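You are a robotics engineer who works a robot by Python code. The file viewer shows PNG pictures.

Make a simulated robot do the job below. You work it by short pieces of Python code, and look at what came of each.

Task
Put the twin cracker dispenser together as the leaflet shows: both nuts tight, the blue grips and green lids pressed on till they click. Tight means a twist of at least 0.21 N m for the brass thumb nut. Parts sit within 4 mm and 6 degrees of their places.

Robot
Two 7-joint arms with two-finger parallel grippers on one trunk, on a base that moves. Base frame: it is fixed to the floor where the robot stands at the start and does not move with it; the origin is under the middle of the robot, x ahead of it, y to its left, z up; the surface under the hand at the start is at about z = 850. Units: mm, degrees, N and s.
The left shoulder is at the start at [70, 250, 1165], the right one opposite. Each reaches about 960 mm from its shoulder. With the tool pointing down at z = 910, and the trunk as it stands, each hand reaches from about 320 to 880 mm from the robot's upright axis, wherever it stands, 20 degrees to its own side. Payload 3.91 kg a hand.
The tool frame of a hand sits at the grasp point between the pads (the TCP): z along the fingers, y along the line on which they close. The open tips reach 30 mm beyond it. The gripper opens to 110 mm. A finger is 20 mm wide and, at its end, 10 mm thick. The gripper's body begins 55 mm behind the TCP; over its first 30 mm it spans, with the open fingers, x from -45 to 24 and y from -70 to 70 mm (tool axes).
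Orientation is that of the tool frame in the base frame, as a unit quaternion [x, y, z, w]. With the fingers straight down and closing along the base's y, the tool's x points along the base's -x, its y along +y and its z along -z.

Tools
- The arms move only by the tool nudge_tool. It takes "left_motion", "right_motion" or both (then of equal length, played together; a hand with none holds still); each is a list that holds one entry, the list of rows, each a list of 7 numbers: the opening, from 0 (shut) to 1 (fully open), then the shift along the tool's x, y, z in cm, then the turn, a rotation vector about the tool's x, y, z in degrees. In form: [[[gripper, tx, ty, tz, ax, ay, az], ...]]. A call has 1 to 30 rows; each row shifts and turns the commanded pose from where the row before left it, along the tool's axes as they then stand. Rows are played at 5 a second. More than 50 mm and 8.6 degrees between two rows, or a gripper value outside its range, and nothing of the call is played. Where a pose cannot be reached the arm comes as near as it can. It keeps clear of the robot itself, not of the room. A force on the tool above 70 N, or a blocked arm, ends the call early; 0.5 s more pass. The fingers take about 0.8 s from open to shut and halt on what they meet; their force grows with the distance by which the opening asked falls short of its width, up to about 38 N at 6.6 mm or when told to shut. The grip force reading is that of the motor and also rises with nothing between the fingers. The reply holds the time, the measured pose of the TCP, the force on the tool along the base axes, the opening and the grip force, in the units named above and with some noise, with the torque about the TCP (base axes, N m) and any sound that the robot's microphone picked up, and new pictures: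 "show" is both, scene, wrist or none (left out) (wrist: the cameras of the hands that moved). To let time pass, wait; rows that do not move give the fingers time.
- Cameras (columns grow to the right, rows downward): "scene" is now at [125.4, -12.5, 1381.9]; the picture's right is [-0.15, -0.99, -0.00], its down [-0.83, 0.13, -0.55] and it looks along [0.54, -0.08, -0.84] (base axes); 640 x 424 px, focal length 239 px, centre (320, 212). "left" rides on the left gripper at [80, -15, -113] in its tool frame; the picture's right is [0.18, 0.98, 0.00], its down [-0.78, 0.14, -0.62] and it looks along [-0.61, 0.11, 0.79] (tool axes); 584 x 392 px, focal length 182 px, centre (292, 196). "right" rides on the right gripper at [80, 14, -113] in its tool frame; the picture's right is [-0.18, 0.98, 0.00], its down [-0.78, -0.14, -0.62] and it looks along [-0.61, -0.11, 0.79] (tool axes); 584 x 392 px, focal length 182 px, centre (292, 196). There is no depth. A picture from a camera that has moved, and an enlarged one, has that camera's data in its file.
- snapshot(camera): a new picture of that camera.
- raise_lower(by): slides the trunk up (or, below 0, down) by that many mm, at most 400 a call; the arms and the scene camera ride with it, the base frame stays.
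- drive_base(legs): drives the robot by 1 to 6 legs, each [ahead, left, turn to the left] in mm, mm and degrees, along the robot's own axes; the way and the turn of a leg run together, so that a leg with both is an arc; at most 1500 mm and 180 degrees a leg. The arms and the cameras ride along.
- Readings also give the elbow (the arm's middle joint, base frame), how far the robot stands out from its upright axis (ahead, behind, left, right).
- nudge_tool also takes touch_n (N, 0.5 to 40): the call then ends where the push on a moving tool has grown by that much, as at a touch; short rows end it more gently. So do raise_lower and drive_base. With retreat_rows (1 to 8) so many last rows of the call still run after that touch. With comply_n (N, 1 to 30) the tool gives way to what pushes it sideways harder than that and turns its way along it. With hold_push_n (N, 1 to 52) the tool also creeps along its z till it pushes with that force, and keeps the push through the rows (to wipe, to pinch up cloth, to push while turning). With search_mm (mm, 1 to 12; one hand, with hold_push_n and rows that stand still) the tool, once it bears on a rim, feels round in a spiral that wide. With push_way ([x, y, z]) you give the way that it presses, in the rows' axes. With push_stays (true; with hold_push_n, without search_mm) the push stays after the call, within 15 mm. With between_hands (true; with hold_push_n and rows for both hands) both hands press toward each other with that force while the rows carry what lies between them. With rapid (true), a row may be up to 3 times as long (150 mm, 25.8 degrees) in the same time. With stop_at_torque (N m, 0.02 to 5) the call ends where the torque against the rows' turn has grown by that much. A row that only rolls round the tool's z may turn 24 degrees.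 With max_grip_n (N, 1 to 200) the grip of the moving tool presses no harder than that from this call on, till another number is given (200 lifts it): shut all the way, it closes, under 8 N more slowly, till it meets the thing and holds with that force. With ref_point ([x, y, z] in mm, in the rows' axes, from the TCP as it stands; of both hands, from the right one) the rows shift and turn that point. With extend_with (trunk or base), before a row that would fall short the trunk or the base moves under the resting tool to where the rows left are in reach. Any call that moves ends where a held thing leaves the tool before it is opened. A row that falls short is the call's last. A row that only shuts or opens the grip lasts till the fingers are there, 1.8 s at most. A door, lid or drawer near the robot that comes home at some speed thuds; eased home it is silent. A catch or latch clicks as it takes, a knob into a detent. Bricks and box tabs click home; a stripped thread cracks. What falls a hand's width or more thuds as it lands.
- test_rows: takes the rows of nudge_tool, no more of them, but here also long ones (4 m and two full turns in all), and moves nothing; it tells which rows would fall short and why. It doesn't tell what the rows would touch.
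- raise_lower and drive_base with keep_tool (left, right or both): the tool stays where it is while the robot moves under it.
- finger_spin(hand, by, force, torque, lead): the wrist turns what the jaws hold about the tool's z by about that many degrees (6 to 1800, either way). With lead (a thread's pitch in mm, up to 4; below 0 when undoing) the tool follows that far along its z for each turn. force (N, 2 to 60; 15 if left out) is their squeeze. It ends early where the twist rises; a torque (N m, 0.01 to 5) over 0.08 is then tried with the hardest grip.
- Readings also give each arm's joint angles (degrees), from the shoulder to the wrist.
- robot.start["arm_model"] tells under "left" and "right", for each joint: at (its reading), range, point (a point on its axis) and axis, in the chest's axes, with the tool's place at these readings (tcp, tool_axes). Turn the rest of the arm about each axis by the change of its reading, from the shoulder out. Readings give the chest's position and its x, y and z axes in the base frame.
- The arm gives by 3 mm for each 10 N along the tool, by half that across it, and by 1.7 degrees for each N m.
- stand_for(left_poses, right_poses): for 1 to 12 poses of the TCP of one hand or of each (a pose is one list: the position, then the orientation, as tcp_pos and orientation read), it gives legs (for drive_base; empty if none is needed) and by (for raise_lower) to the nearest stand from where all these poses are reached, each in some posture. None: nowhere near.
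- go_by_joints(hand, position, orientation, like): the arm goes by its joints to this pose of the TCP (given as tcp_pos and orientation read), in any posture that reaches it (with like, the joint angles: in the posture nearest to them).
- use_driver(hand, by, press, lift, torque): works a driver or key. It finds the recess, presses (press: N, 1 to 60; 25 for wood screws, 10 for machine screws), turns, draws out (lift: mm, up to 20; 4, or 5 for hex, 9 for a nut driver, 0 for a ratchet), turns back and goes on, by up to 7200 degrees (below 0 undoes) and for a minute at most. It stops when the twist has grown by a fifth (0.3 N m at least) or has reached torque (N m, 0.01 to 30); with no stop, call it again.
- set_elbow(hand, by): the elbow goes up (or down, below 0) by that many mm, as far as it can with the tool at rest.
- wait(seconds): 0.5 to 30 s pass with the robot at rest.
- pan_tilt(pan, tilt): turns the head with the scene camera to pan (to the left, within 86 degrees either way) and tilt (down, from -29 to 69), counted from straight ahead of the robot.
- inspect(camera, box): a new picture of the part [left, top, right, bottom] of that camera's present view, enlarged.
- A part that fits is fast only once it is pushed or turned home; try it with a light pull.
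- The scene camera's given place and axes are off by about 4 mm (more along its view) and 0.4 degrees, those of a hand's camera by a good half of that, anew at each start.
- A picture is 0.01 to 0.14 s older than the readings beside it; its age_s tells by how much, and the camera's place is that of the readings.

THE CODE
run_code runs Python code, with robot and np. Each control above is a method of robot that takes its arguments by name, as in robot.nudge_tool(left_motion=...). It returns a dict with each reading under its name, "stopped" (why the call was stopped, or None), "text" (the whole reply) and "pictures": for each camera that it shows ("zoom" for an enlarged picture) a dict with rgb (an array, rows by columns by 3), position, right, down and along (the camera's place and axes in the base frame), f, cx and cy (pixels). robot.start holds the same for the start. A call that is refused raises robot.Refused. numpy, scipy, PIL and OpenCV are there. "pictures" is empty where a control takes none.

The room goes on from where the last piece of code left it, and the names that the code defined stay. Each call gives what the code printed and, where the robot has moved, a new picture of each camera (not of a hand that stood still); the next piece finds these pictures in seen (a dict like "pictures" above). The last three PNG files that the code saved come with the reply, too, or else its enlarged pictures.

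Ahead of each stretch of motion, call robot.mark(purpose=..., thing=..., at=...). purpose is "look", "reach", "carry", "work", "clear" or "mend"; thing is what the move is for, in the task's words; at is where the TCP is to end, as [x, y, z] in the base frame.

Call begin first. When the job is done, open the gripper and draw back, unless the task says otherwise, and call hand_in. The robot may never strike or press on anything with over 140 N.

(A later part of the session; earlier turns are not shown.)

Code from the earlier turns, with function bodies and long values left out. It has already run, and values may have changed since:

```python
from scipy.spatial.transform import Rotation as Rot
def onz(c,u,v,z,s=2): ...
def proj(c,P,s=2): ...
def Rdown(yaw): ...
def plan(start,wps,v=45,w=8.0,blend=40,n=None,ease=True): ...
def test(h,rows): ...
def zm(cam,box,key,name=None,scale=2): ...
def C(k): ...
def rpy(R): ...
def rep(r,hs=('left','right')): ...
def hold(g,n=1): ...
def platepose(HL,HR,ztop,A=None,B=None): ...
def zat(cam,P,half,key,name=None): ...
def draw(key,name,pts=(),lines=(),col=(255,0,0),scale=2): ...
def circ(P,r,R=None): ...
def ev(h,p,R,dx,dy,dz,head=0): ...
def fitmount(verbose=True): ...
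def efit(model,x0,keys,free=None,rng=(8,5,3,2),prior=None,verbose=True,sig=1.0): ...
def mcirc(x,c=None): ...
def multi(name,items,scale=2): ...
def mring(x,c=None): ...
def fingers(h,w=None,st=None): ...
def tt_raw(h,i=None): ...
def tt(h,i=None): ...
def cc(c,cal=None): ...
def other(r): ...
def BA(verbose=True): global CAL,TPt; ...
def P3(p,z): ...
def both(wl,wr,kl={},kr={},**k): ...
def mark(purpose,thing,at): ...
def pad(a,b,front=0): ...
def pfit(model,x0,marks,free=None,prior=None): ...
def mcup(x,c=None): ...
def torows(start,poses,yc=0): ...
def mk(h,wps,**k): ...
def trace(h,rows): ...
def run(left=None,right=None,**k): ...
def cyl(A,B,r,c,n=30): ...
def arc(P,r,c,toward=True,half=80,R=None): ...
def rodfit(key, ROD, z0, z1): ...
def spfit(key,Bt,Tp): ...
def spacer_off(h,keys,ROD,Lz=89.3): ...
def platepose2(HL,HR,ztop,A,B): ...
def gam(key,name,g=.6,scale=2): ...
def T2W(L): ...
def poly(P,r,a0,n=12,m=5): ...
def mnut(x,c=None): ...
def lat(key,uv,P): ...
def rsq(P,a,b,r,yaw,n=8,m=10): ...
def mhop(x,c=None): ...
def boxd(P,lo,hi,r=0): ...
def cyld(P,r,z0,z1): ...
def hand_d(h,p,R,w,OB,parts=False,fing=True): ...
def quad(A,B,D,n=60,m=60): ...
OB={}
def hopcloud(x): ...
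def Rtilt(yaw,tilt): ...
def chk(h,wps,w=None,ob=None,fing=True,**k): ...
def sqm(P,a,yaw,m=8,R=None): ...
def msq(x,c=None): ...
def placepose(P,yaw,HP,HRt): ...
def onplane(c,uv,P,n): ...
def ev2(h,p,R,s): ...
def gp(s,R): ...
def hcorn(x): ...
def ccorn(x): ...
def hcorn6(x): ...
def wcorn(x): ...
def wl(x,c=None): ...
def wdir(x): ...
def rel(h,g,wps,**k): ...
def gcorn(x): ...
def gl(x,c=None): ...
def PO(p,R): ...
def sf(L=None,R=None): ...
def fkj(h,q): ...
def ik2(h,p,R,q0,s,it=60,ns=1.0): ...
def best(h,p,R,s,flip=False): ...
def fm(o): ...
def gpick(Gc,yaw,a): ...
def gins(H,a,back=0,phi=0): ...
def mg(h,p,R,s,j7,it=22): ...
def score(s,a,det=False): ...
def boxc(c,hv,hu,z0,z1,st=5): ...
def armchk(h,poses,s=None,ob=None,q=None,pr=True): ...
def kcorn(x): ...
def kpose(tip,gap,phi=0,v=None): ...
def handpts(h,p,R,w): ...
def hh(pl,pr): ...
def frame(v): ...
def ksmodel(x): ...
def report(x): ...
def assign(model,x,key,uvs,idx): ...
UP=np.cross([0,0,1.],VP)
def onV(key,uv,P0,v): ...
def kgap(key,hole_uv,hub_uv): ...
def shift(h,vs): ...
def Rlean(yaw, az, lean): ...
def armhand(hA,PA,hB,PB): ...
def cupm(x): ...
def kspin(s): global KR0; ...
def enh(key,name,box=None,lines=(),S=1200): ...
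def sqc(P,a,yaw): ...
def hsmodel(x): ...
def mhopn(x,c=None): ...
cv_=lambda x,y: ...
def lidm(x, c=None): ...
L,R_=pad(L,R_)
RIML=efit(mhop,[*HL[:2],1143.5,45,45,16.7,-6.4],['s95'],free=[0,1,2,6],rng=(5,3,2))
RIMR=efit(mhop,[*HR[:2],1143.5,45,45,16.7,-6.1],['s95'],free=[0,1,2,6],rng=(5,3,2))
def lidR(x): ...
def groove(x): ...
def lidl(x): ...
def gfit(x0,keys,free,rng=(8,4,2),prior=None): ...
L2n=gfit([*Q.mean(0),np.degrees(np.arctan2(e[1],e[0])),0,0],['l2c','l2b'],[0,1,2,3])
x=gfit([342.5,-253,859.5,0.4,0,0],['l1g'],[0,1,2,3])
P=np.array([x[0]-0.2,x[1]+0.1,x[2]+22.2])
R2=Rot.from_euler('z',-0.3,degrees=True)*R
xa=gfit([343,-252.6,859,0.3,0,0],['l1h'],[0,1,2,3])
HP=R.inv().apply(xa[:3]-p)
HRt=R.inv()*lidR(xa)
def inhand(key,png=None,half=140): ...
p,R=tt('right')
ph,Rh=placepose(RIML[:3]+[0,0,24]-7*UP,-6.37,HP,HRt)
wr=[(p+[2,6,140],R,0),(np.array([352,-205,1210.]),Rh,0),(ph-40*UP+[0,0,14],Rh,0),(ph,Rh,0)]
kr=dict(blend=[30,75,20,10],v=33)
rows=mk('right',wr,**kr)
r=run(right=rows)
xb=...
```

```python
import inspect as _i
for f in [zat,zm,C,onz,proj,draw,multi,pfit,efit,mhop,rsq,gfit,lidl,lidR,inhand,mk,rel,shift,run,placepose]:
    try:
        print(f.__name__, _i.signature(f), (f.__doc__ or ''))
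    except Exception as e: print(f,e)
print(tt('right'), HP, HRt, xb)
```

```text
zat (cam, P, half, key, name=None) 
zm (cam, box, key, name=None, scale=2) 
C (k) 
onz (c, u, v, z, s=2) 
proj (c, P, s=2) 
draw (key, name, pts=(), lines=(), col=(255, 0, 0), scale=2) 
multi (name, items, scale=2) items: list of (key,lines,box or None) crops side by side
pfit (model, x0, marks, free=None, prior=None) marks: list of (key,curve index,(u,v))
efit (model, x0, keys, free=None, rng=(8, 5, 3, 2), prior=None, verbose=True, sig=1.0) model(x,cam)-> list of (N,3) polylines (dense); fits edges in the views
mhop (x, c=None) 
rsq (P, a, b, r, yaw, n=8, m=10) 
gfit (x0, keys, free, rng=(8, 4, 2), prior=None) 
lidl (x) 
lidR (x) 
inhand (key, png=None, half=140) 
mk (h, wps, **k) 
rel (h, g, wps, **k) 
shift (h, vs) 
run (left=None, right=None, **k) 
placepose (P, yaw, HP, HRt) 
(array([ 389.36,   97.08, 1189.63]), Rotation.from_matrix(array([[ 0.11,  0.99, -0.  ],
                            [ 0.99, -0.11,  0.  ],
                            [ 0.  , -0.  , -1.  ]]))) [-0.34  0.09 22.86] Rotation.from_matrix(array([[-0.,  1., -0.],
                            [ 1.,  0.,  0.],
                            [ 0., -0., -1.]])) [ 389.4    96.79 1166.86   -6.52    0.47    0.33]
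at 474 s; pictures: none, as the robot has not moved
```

```python
print(RIML,RIMR)
mid=np.array([389,100,1152.])
zat('right',mid,110,'l1m','l1m.png'); zat('scene',mid,70,'s99','s99.png'); 
try: zat('left',mid,60,'ll1','ll1.png')
except Exception as e: print(e)
for k in ['l1m','s99','ll1']:
    c=C(k); print(k,c['position'],c['rgb'].shape,c['f'])
```

```text
[ 388.36  104.39 1143.5    45.     45.     16.7    -6.37] [ 375.63   -8.77 1143.65   45.     45.     16.7    -6.17]
l1m [ 415.35  171.89 1300.39] (392, 584, 3) 481.7
s99 [  39.91  -25.98 1527.66] (424, 640, 3) 1092.2
ll1 [ 342.18  298.05 1291.97] (392, 584, 3) 883.3
at 474 s; pictures: l1m.png, s99.png, ll1.png
```

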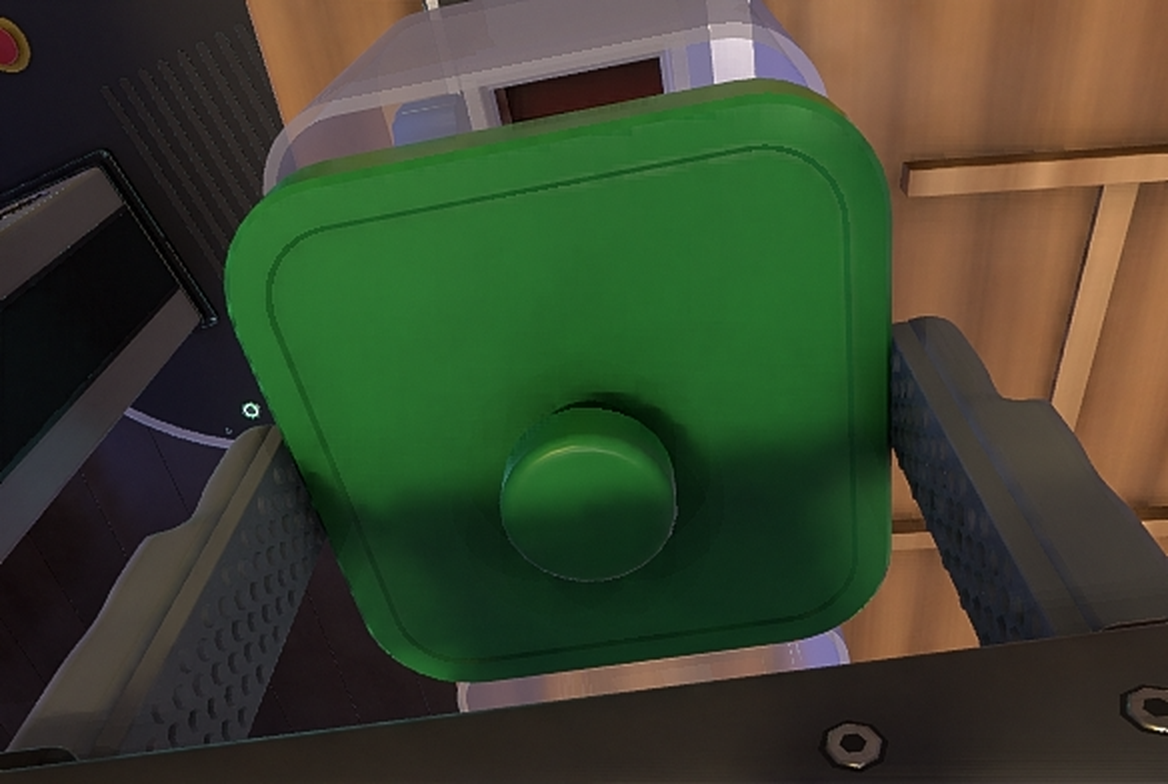

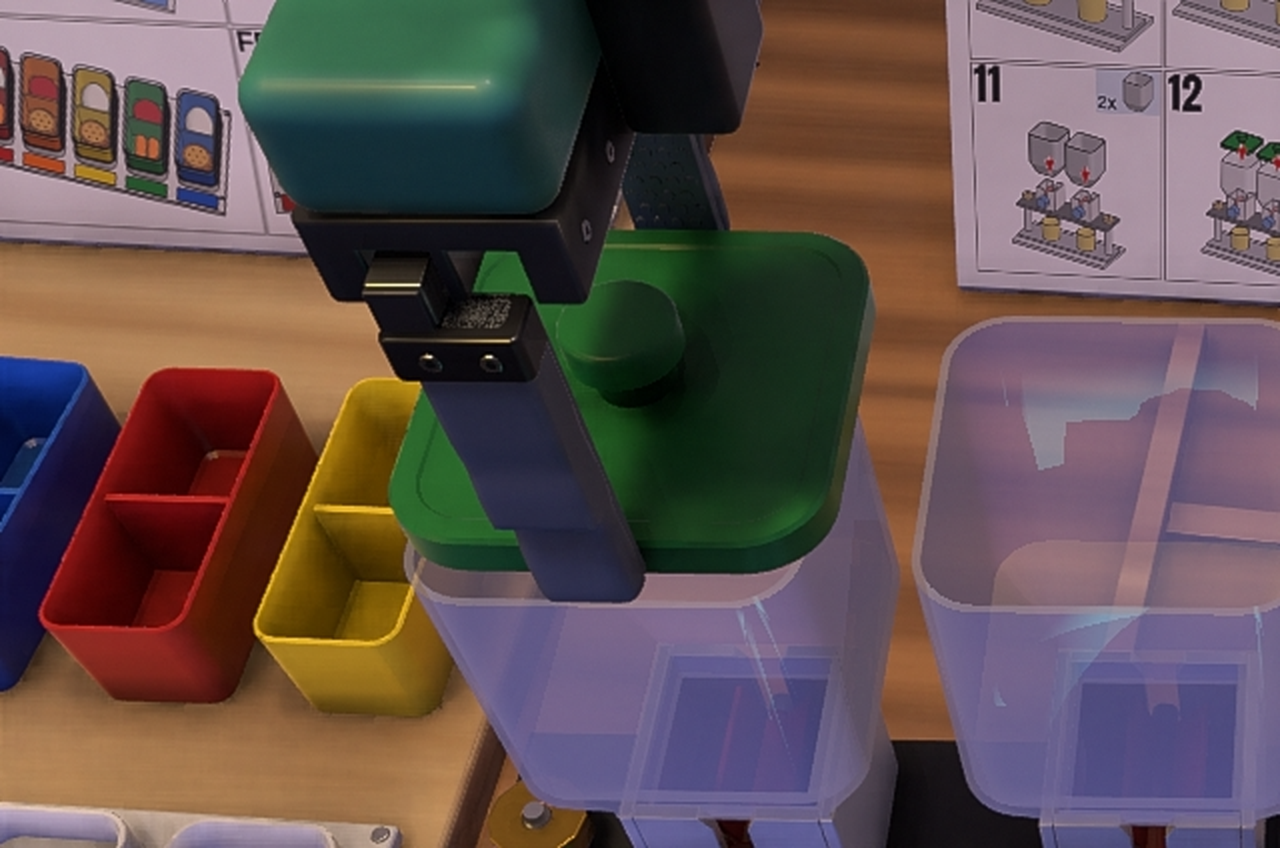

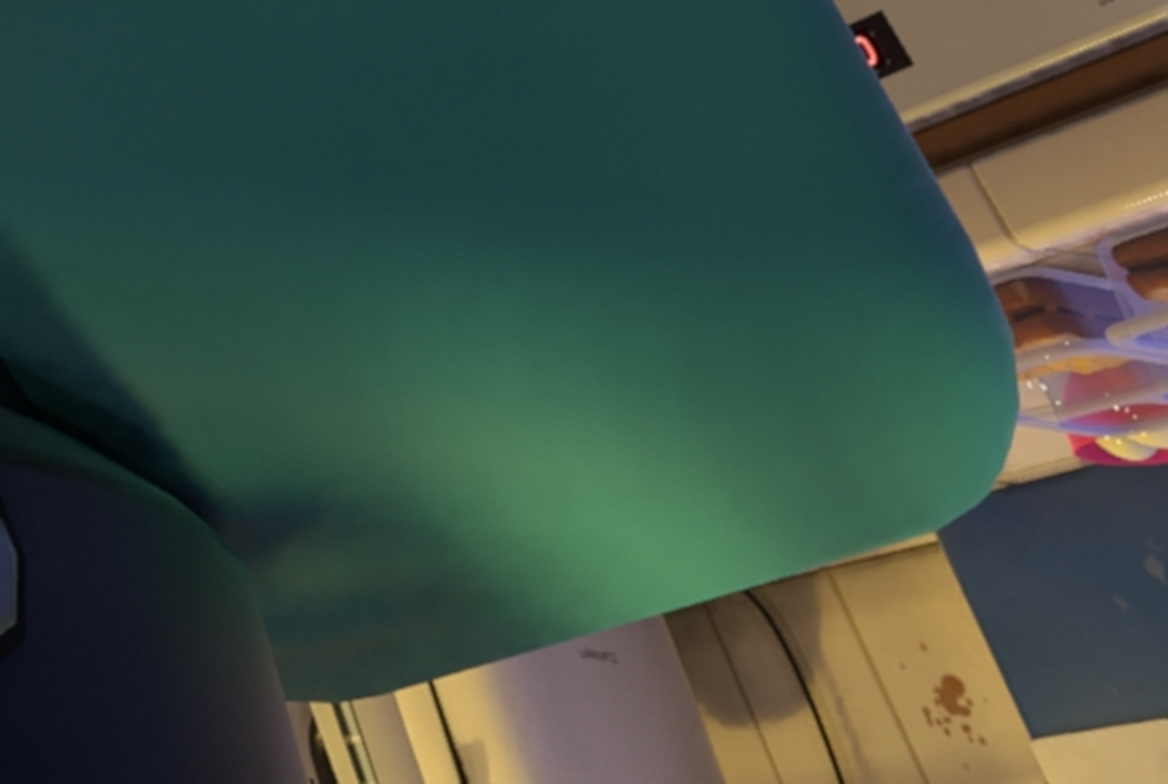

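```python
def mrim(x,c=None): return [rsq(np.array(x[:3]),45,45,16.7,x[3])]
x0=np.r_[RIML[:3],RIML[6]]
mk_r=[('l1k',0,p) for p in [(190,585),(205,520),(250,465),(320,440),(620,378),(910,322),(990,335),(1050,390)]]
mk_s=[('s98',0,p) for p in [(363,600),(385,645),(440,660),(780,663),(850,640)]]
try:
    print(pfit(mrim,x0,mk_r,free=[0,1,3]))
    print(pfit(mrim,x0,mk_s,free=[0,1,3]))
    print(pfit(mrim,x0,mk_r+mk_s,free=[0,1,2,3]))
except Exception as e: print('err',e)
L=lidl(xb); print(len(L),[np.array(l).shape for l in L])
draw('l1m','o1.png',lines=list(L)+mrim(x0))
draw('s99','o2.png',lines=list(L)+mrim(x0)+mrim(np.r_[RIMR[:3],RIMR[6]]))
```

```text
[ 389.11  104.79 1143.5    -6.32] res [-0.6 -1.4  0.7  0.1  0.7 -0.2  1.  -2. ]
[ 389.11  104.79 1143.5    -6.32]
[ 388.42  104.35 1143.5    -6.22] res [ 0.2  0.9 -1.  -0.9  1.3]
[ 388.42  104.35 1143.5    -6.22]
[ 389.01  104.74 1142.76   -6.27] res [ 0.7 -0.6  0.8 -0.3 -0.  -0.9  1.5 -0.4 -0.2  0.6 -0.9 -1.   1.9]
[ 389.01  104.74 1142.76   -6.27]
Traceback (most recent call last):
  File "code208", line 10, in <module>
    L=lidl(xb); print(len(L),[np.array(l).shape for l in L])
                              ~~~~~~~~^^^
ValueError: setting an array element with a sequence. The requested array has an inhomogeneous shape after 1 dimensions. The detected shape was (2,) + inhomogeneous part.
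at 474 s; pictures: none, as the robot has not moved
```

```python
L=lidl(xb); print(type(L),len(L),[type(l) for l in L], [len(l) for l in L])
LL=L[0] if isinstance(L[0],(list,tuple)) else L
xr=np.array([389.0,104.7,1143.2,-6.3])
try:
    draw('l1m','o1.png',lines=list(LL)+mrim(xr))
    draw('s99','o2.png',lines=list(LL)+mrim(xr)+mrim(np.r_[RIMR[:3],RIMR[6]]))
except Exception as e: print(e)
```

```text
<class 'list'> 3 [<class 'numpy.ndarray'>, <class 'tuple'>, <class 'tuple'>] [129, 2, 2]
at 474 s; pictures: o1.png, o2.png
```

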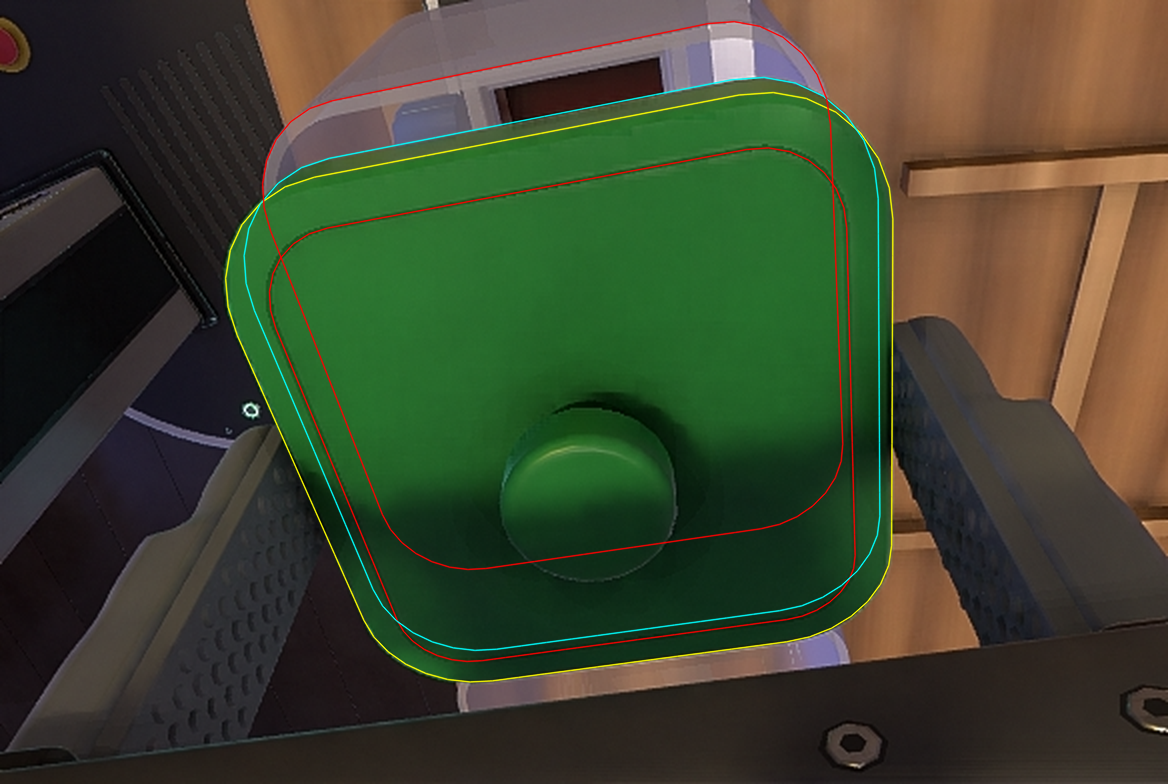

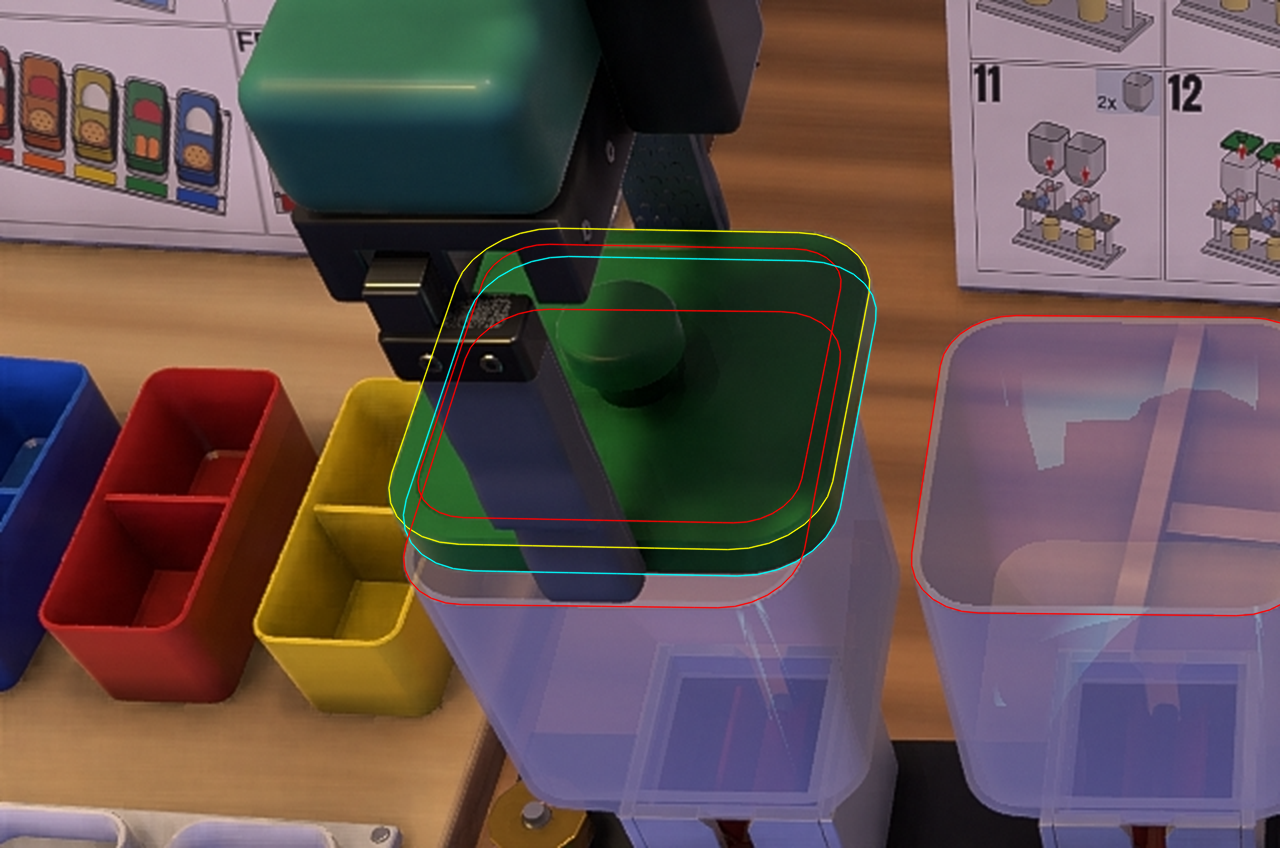

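```python
p,R=tt('right')
tgt=np.array([388.8,104.6])
d=np.r_[tgt-xb[:2],-9.0]
print(d)
mark('carry','green lid',p+d+[0,0,-11])
rows=shift('right',[d*np.array([0.5,0.5,0.3]),d*np.array([0.5,0.5,0.4]),d*np.array([0,0,0.3])])
print(rows)
r=run(right=rows,max_grip_n=24)
xb=inhand('l1n','l1n.png'); print(xb)
mid=np.array([389,104,1150.])
zat('right',mid,110,'l1o'); zat('scene',mid,70,'s100')
```

```text
[-0.6   7.81 -9.  ]
[[0.0, 0.38512646704526177, -0.06978669316236716, 0.2701781063614891, 0.0, 0.0, 0.0], [0.0, 0.38511998598813524, -0.06959356894587818, 0.36017789892253027, 0.0, 0.0, 0.0], [0.0, -1.9443171379681327e-05, 0.000579372649467045, 0.2699993776831692, 0.0, 0.0, 0.0]]
right meas-pred [-0.04  0.98  1.34] rot [-0.09 -0.02  0.01]
t 475.2 stopped: None
right [ 388.74  105.44 1181.38] rpy [ -0.09  -0.08 -96.45] F [0.1, -0.1, -0.3] T [0.0, 0.0, 0.01] w 94.8 gf 22.7 
   q [100.1, 6.3, -92.2, 97.2, -80.3, 87.7, 11.0] elb [394.5, -266.8, 1384.3]
[ 388.81  105.12 1158.64   -6.51    0.38    0.29] n [113] rms 0.13
in tool [-0.28  0.14 22.74] rot vs pick [ 0.31  0.01 -0.03]
[ 388.81  105.12 1158.64   -6.51    0.38    0.29]
at 475 s; pictures: scene, right, l1n.png
```

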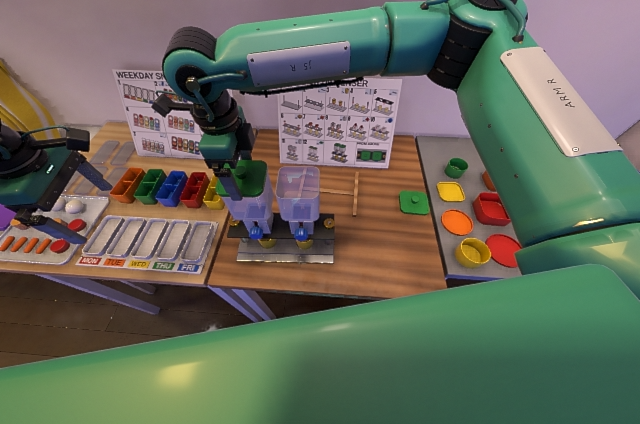

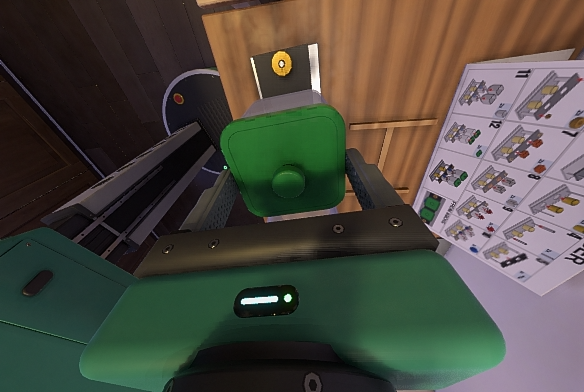

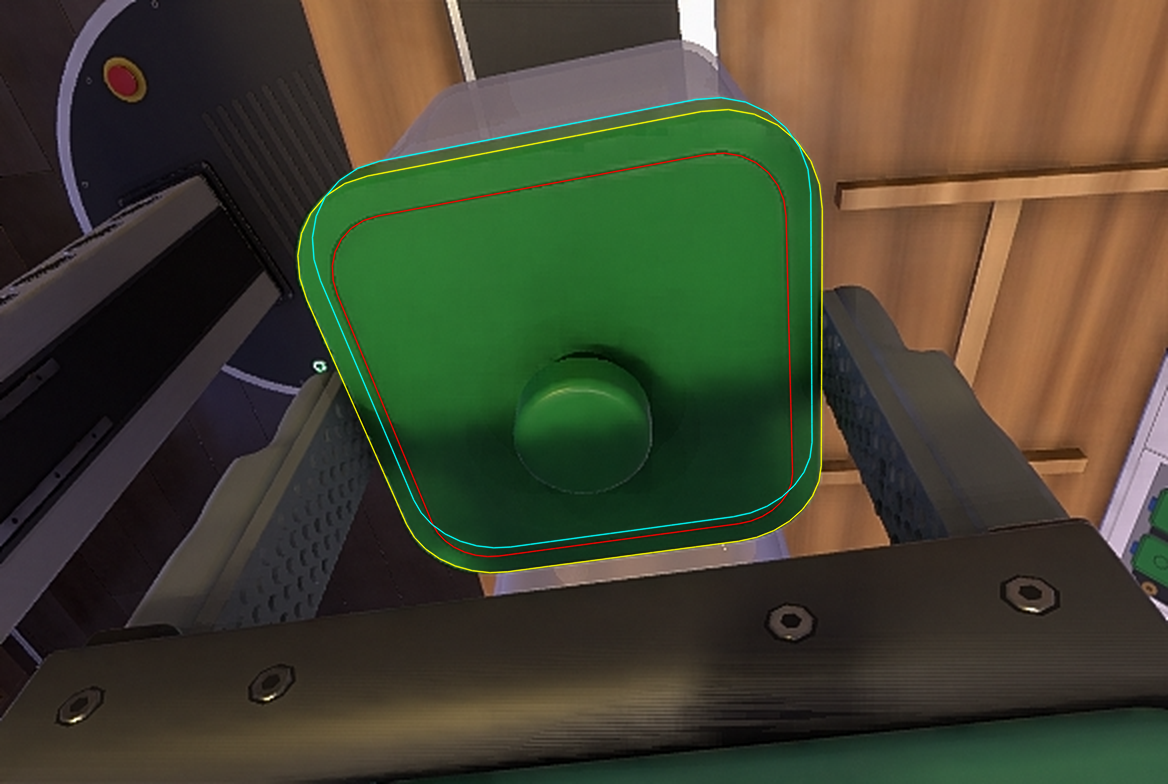

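```python
draw('s100','o2.png',lines=list(lidl(xb))+mrim(xr))
zat('scene',np.array([388,104,1148.]),60,'s101','s101.png')
```

```text
at 475 s; pictures: o2.png, s101.png
```

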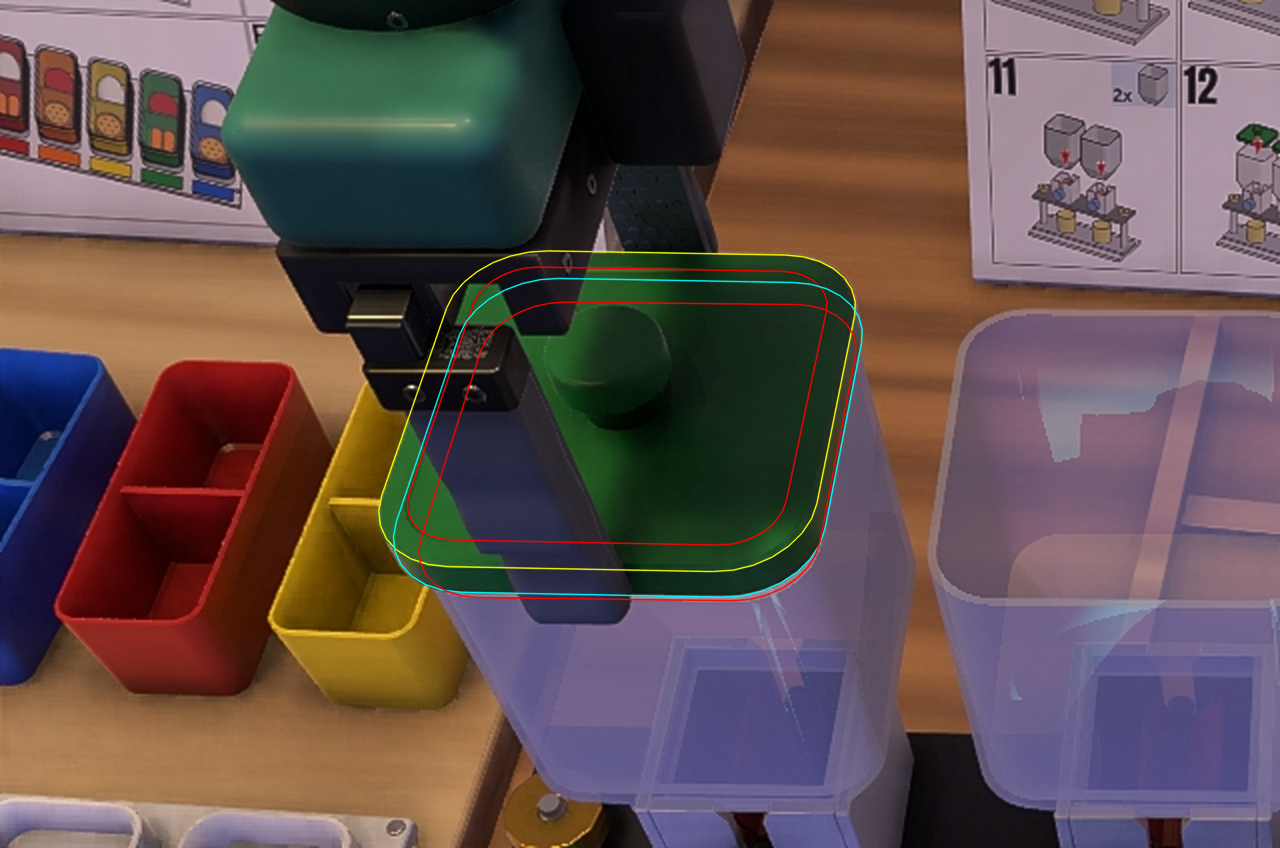

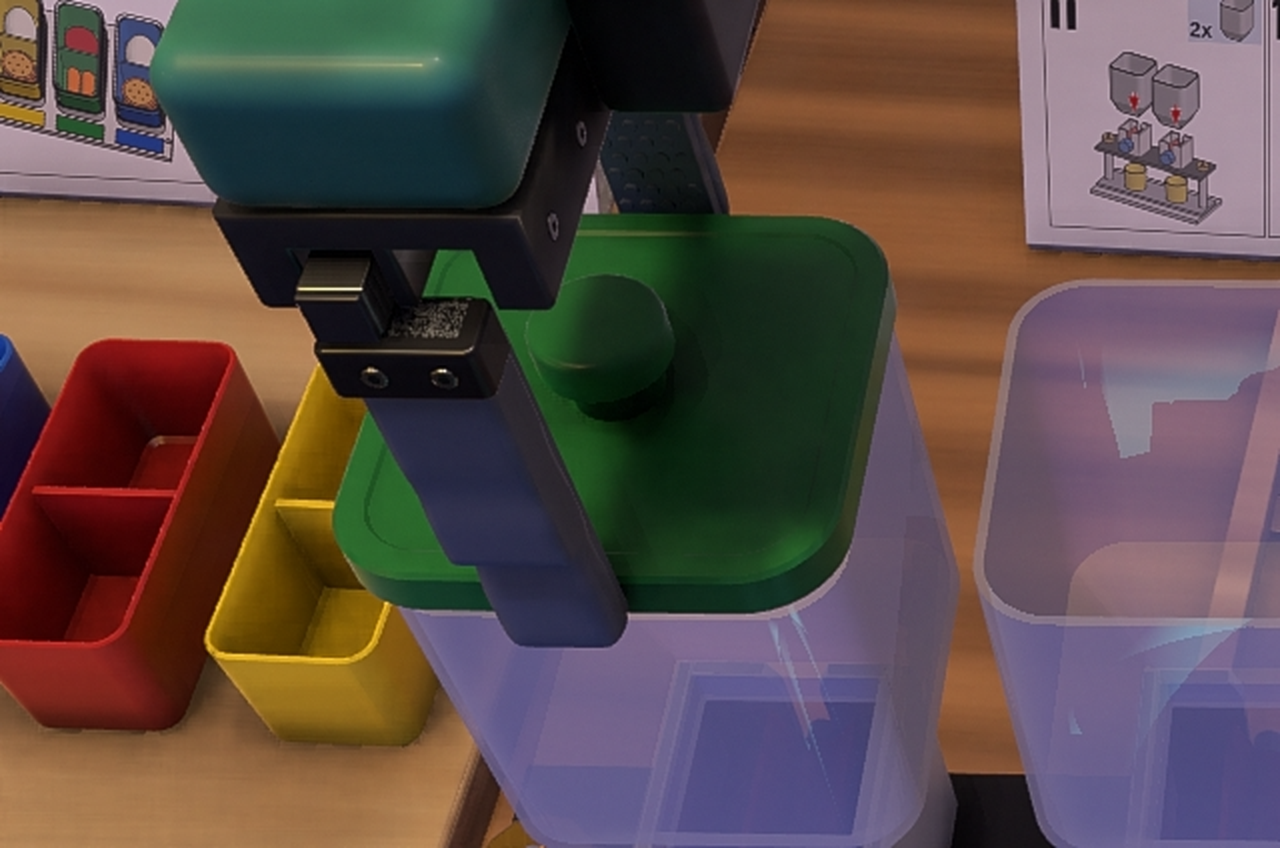

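```python
p,R=tt('right')
mark('work','green lid',[388.7,105,1168])
rows=shift('right',[np.array([0,-0.3,-3.0])]+[np.array([0,0,-2.0])]*6)
r=run(right=rows,max_grip_n=24,touch_n=6)
xb=inhand('l1p','l1p.png'); print(xb)
zat('scene',np.array([388,104,1148.]),60,'s102','s102.png')
```

```text
right meas-pred [-0.28 -0.87  2.36] rot [-0.15 -0.2  -0.01]
t 477.5 stopped: stopped in row 7 (right hand): the force on the tool changed by as much as was asked; the commanded pose now lies on the row's line, as far along as the tool got
right [ 388.46  104.27 1168.74] rpy [  0.12  -0.21 -96.46] F [0.1, -0.1, 0.8] T [-0.03, 0.06, 0.0] w 94.8 gf 22.3 
   q [99.2, 6.3, -93.2, 97.6, -81.6, 86.8, 11.3] elb [397.1, -267.3, 1378.5]
    ['heard: snap']
[ 388.57  103.88 1145.96   -6.52    0.19    0.1 ] n [114] rms 0.14
in tool [-0.29  0.11 22.79] rot vs pick [ 0.26  0.02 -0.03]
[ 388.57  103.88 1145.96   -6.52    0.19    0.1 ]
at 477 s; pictures: scene, right, l1p.png, s102.png
```

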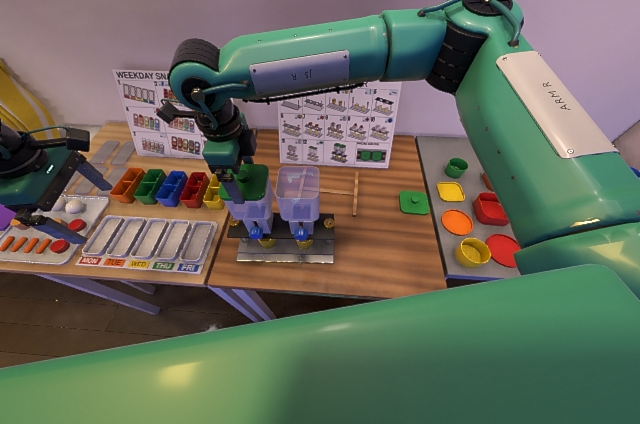

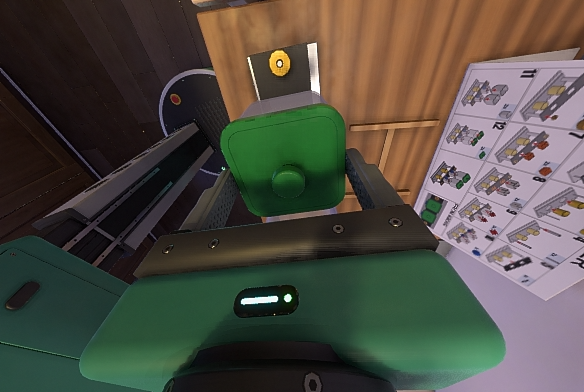

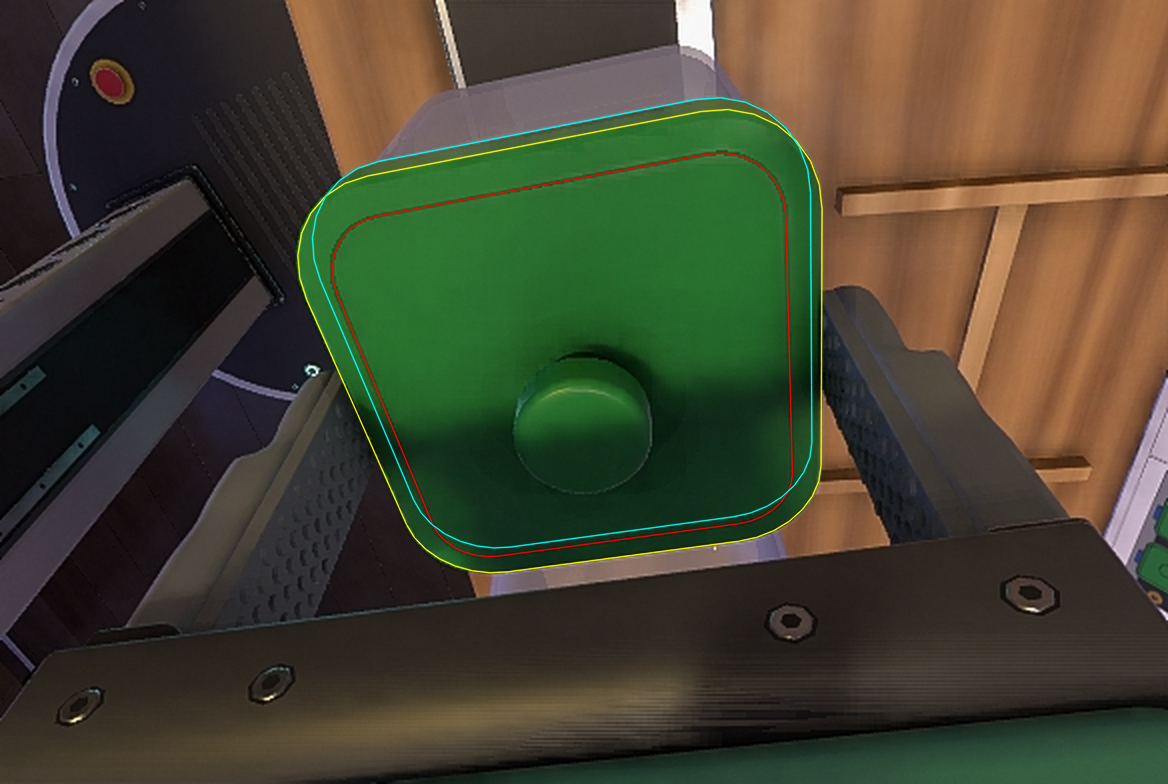

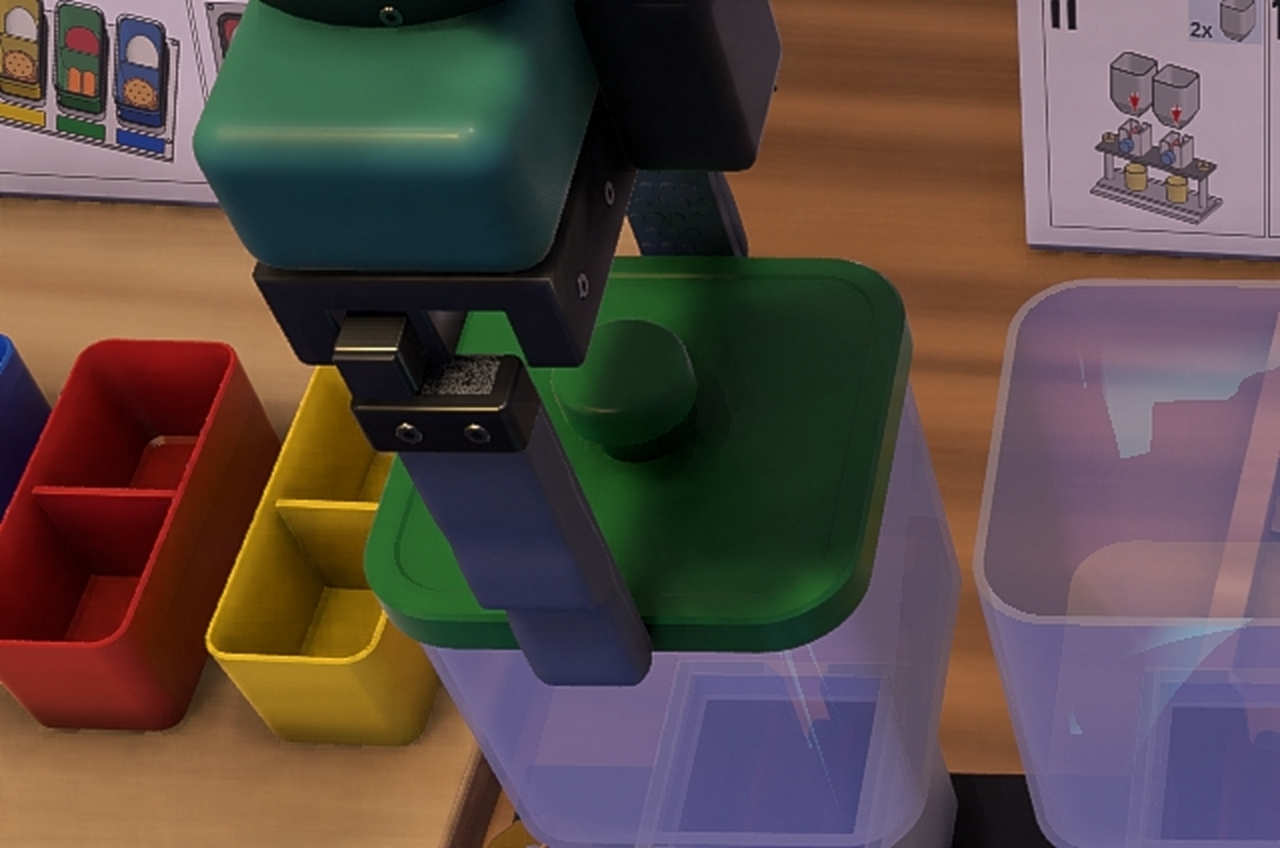

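```python
mark('work','green lid',[388.5,104.3,1171])
rows=shift('right',[np.array([0,0,-1.5])]*2+[np.zeros(3)]*2)
r=run(right=rows,max_grip_n=24)
rows=shift('right',[np.array([0,0,2.75])]*2+[np.zeros(3)]*4)
r=run(right=rows,max_grip_n=24)
xb=inhand('l1q'); print(xb)
zat('scene',np.array([388,104,1148.]),60,'s103','s103.png')
a=C('s102')['rgb'].astype(float); b=C('s103')['rgb'].astype(float)
from PIL import Image
Image.fromarray(np.clip(np.abs(a-b)*4,0,255).astype(np.uint8)).resize((1280,848)).save('diff.png')
```

```text
right meas-pred [ 0.19 -1.04  3.85] rot [0.22 0.   0.07]
t 478.3 stopped: None
right [ 388.63  103.35 1169.14] rpy [  0.09   0.01 -96.39] F [-1.3, 1.8, 7.4] T [0.03, 0.08, 0.0] w 94.8 gf 22.4 
   q [99.1, 6.4, -93.1, 97.6, -81.6, 86.8, 11.1] elb [396.9, -270.0, 1376.1]
right meas-pred [ 0.09  0.86 -4.36] rot [-0.24 -0.13 -0.08]
t 479.6 stopped: None
right [ 388.72  104.21 1170.28] rpy [  0.25  -0.22 -96.48] F [-0.9, -0.3, 0.0] T [0.01, -0.02, -0.03] w 94.8 gf 22.8 
   q [99.4, 6.4, -93.0, 97.7, -81.5, 86.9, 11.3] elb [397.8, -269.9, 1379.3]
[ 388.92  103.8  1147.49   -6.57    0.19    0.08] n [112] rms 0.15
in tool [-0.29  0.15 22.79] rot vs pick [ 0.27  0.11 -0.06]
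[ 388.92  103.8  1147.49   -6.57    0.19    0.08]
at 480 s; pictures: scene, s103.png, diff.png
```

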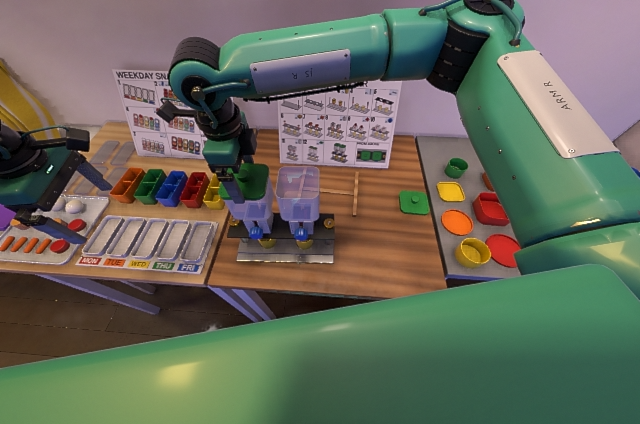

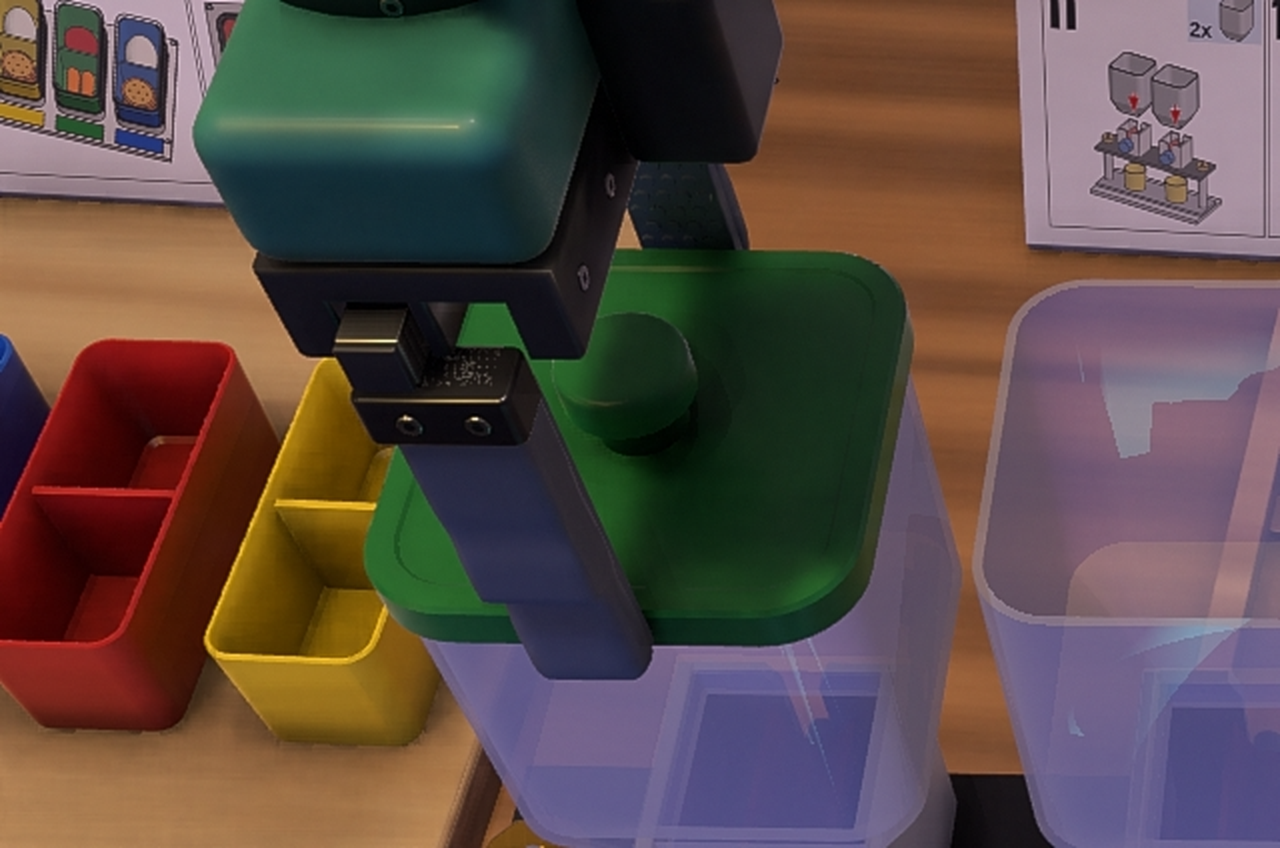

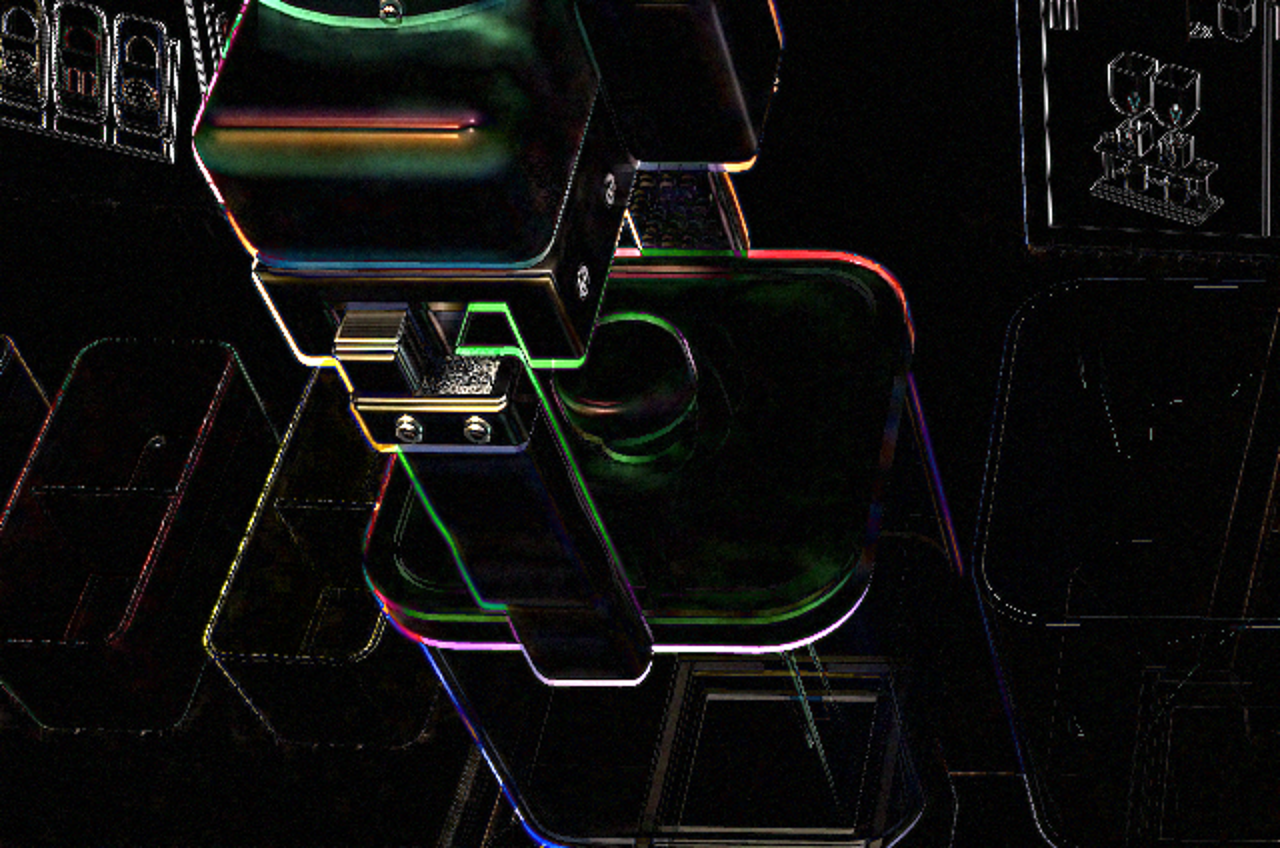

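```python
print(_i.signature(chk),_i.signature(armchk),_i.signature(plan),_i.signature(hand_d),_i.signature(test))
print(list(OB.keys()) if isinstance(OB,dict) else OB)
print(OB['hopL'],OB['hopR'])
print(L2n)
zat('scene',np.array([496.75,-391.63,859]),70,'s104','s104.png')
x2=gfit([496.75,-391.63,859,-11.56,0,0],['s104'],[0,1,3]); print(x2)
```

```text
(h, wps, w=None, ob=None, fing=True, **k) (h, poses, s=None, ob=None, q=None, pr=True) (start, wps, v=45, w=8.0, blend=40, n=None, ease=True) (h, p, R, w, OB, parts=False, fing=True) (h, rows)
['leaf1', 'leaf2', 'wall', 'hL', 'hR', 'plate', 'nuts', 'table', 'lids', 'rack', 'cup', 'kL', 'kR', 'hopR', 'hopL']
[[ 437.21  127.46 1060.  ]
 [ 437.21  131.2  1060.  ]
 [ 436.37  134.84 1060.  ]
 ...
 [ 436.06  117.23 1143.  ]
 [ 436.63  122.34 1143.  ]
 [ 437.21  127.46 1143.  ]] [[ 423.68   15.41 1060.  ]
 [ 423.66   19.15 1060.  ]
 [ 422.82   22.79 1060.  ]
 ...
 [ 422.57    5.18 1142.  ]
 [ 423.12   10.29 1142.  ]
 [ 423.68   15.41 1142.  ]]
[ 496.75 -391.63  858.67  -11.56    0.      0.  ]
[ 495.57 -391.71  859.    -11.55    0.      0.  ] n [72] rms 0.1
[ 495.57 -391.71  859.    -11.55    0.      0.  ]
at 480 s; pictures: s104.png
```

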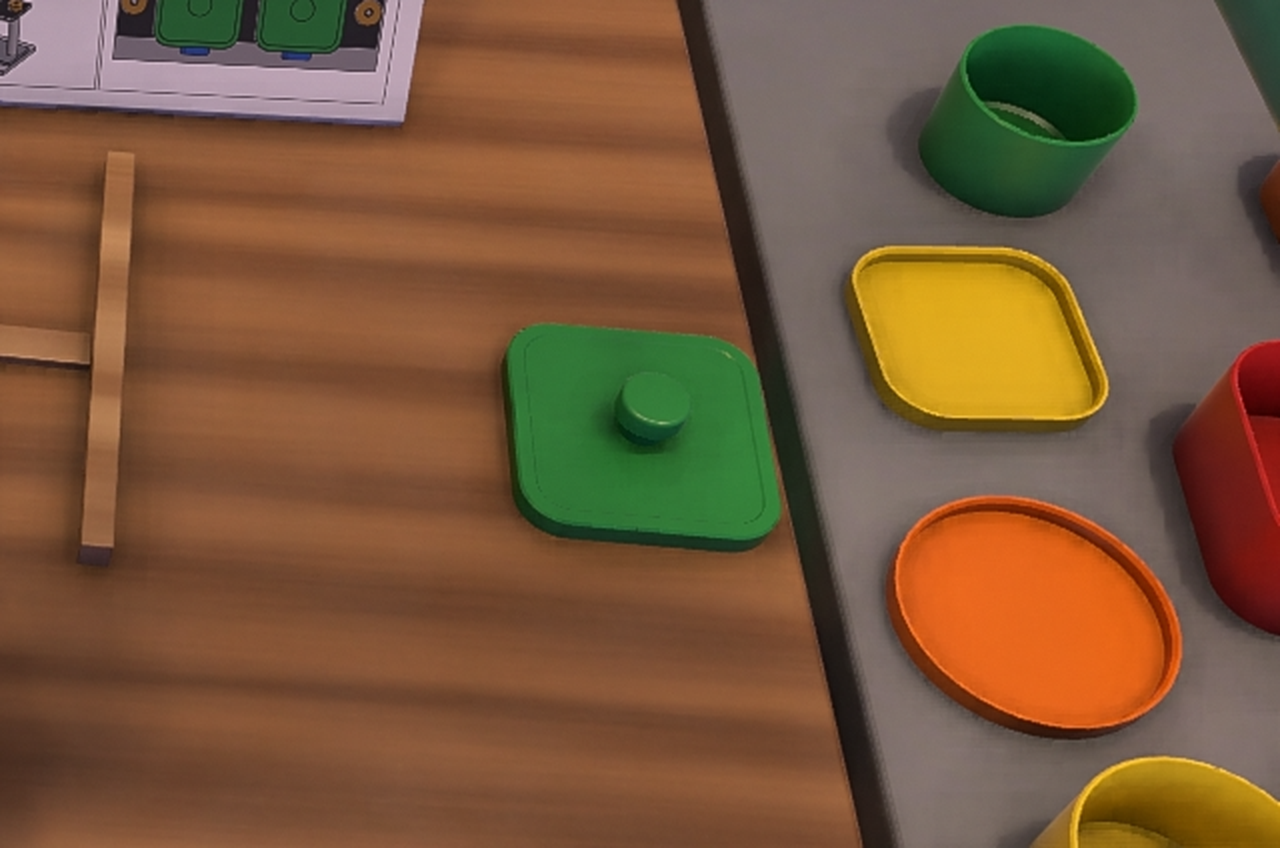

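```python
pts=[]
for z in (1137,1146):
    for hs in (47.8,35,20):
        pts.append(rsq(np.array([388.6,103.9,z]),hs,hs,min(18,hs*0.4),-6.5))
th=np.linspace(0,2*np.pi,16)
pts.append(np.c_[388.6+13*np.cos(th),103.9+13*np.sin(th),np.full(16,1163.)])
OB['lidL']=np.vstack(pts)
p,R=tt('right')
P2=np.array([496.2,-391.7,903.])
R2=Rdown(-101.55)
wps=[(p+[0,0,48],R,1.0),(np.array([400,-60,1225.]),Rdown(-97.5),1.0),(np.array([460,-280,1150.]),Rdown(-100),1.0),(P2+[0,0,70],R2,1.0),(P2,R2,1.0)]
print(chk('right',wps,w=110))
rows=rel('right',1.0,wps); print(len(rows))
print(test('right',rows))
print(armchk('right',plan(tt('right'),wps) if False else [(w[0],w[1]) for w in wps]))
```

```text
min clearance 7.0 at [ 389.  104. 1174.] {'hopL': (9.6, 'fing'), 'lidL': (7.0, 'fing')}
7.0
19
right 19 rows: every row is in reach
{'stopped': None, 'text': 'every row is in reach', 'every row is in reach': '', 'pictures': {}}
Traceback (most recent call last):
  File "code215", line 15, in <module>
    print(armchk('right',plan(tt('right'),wps) if False else [(w[0],w[1]) for w in wps]))
          ~~~~~~^^^^^^^^^^^^^^^^^^^^^^^^^^^^^^^^^^^^^^^^^^^^^^^^^^^^^^^^^^^^^^^^^^^^^^^^
  File "code154", line 19, in armchk
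    for p,R,g in poses:
        ^^^^^
ValueError: not enough values to unpack (expected 3, got 2)
at 480 s; pictures: scene
```

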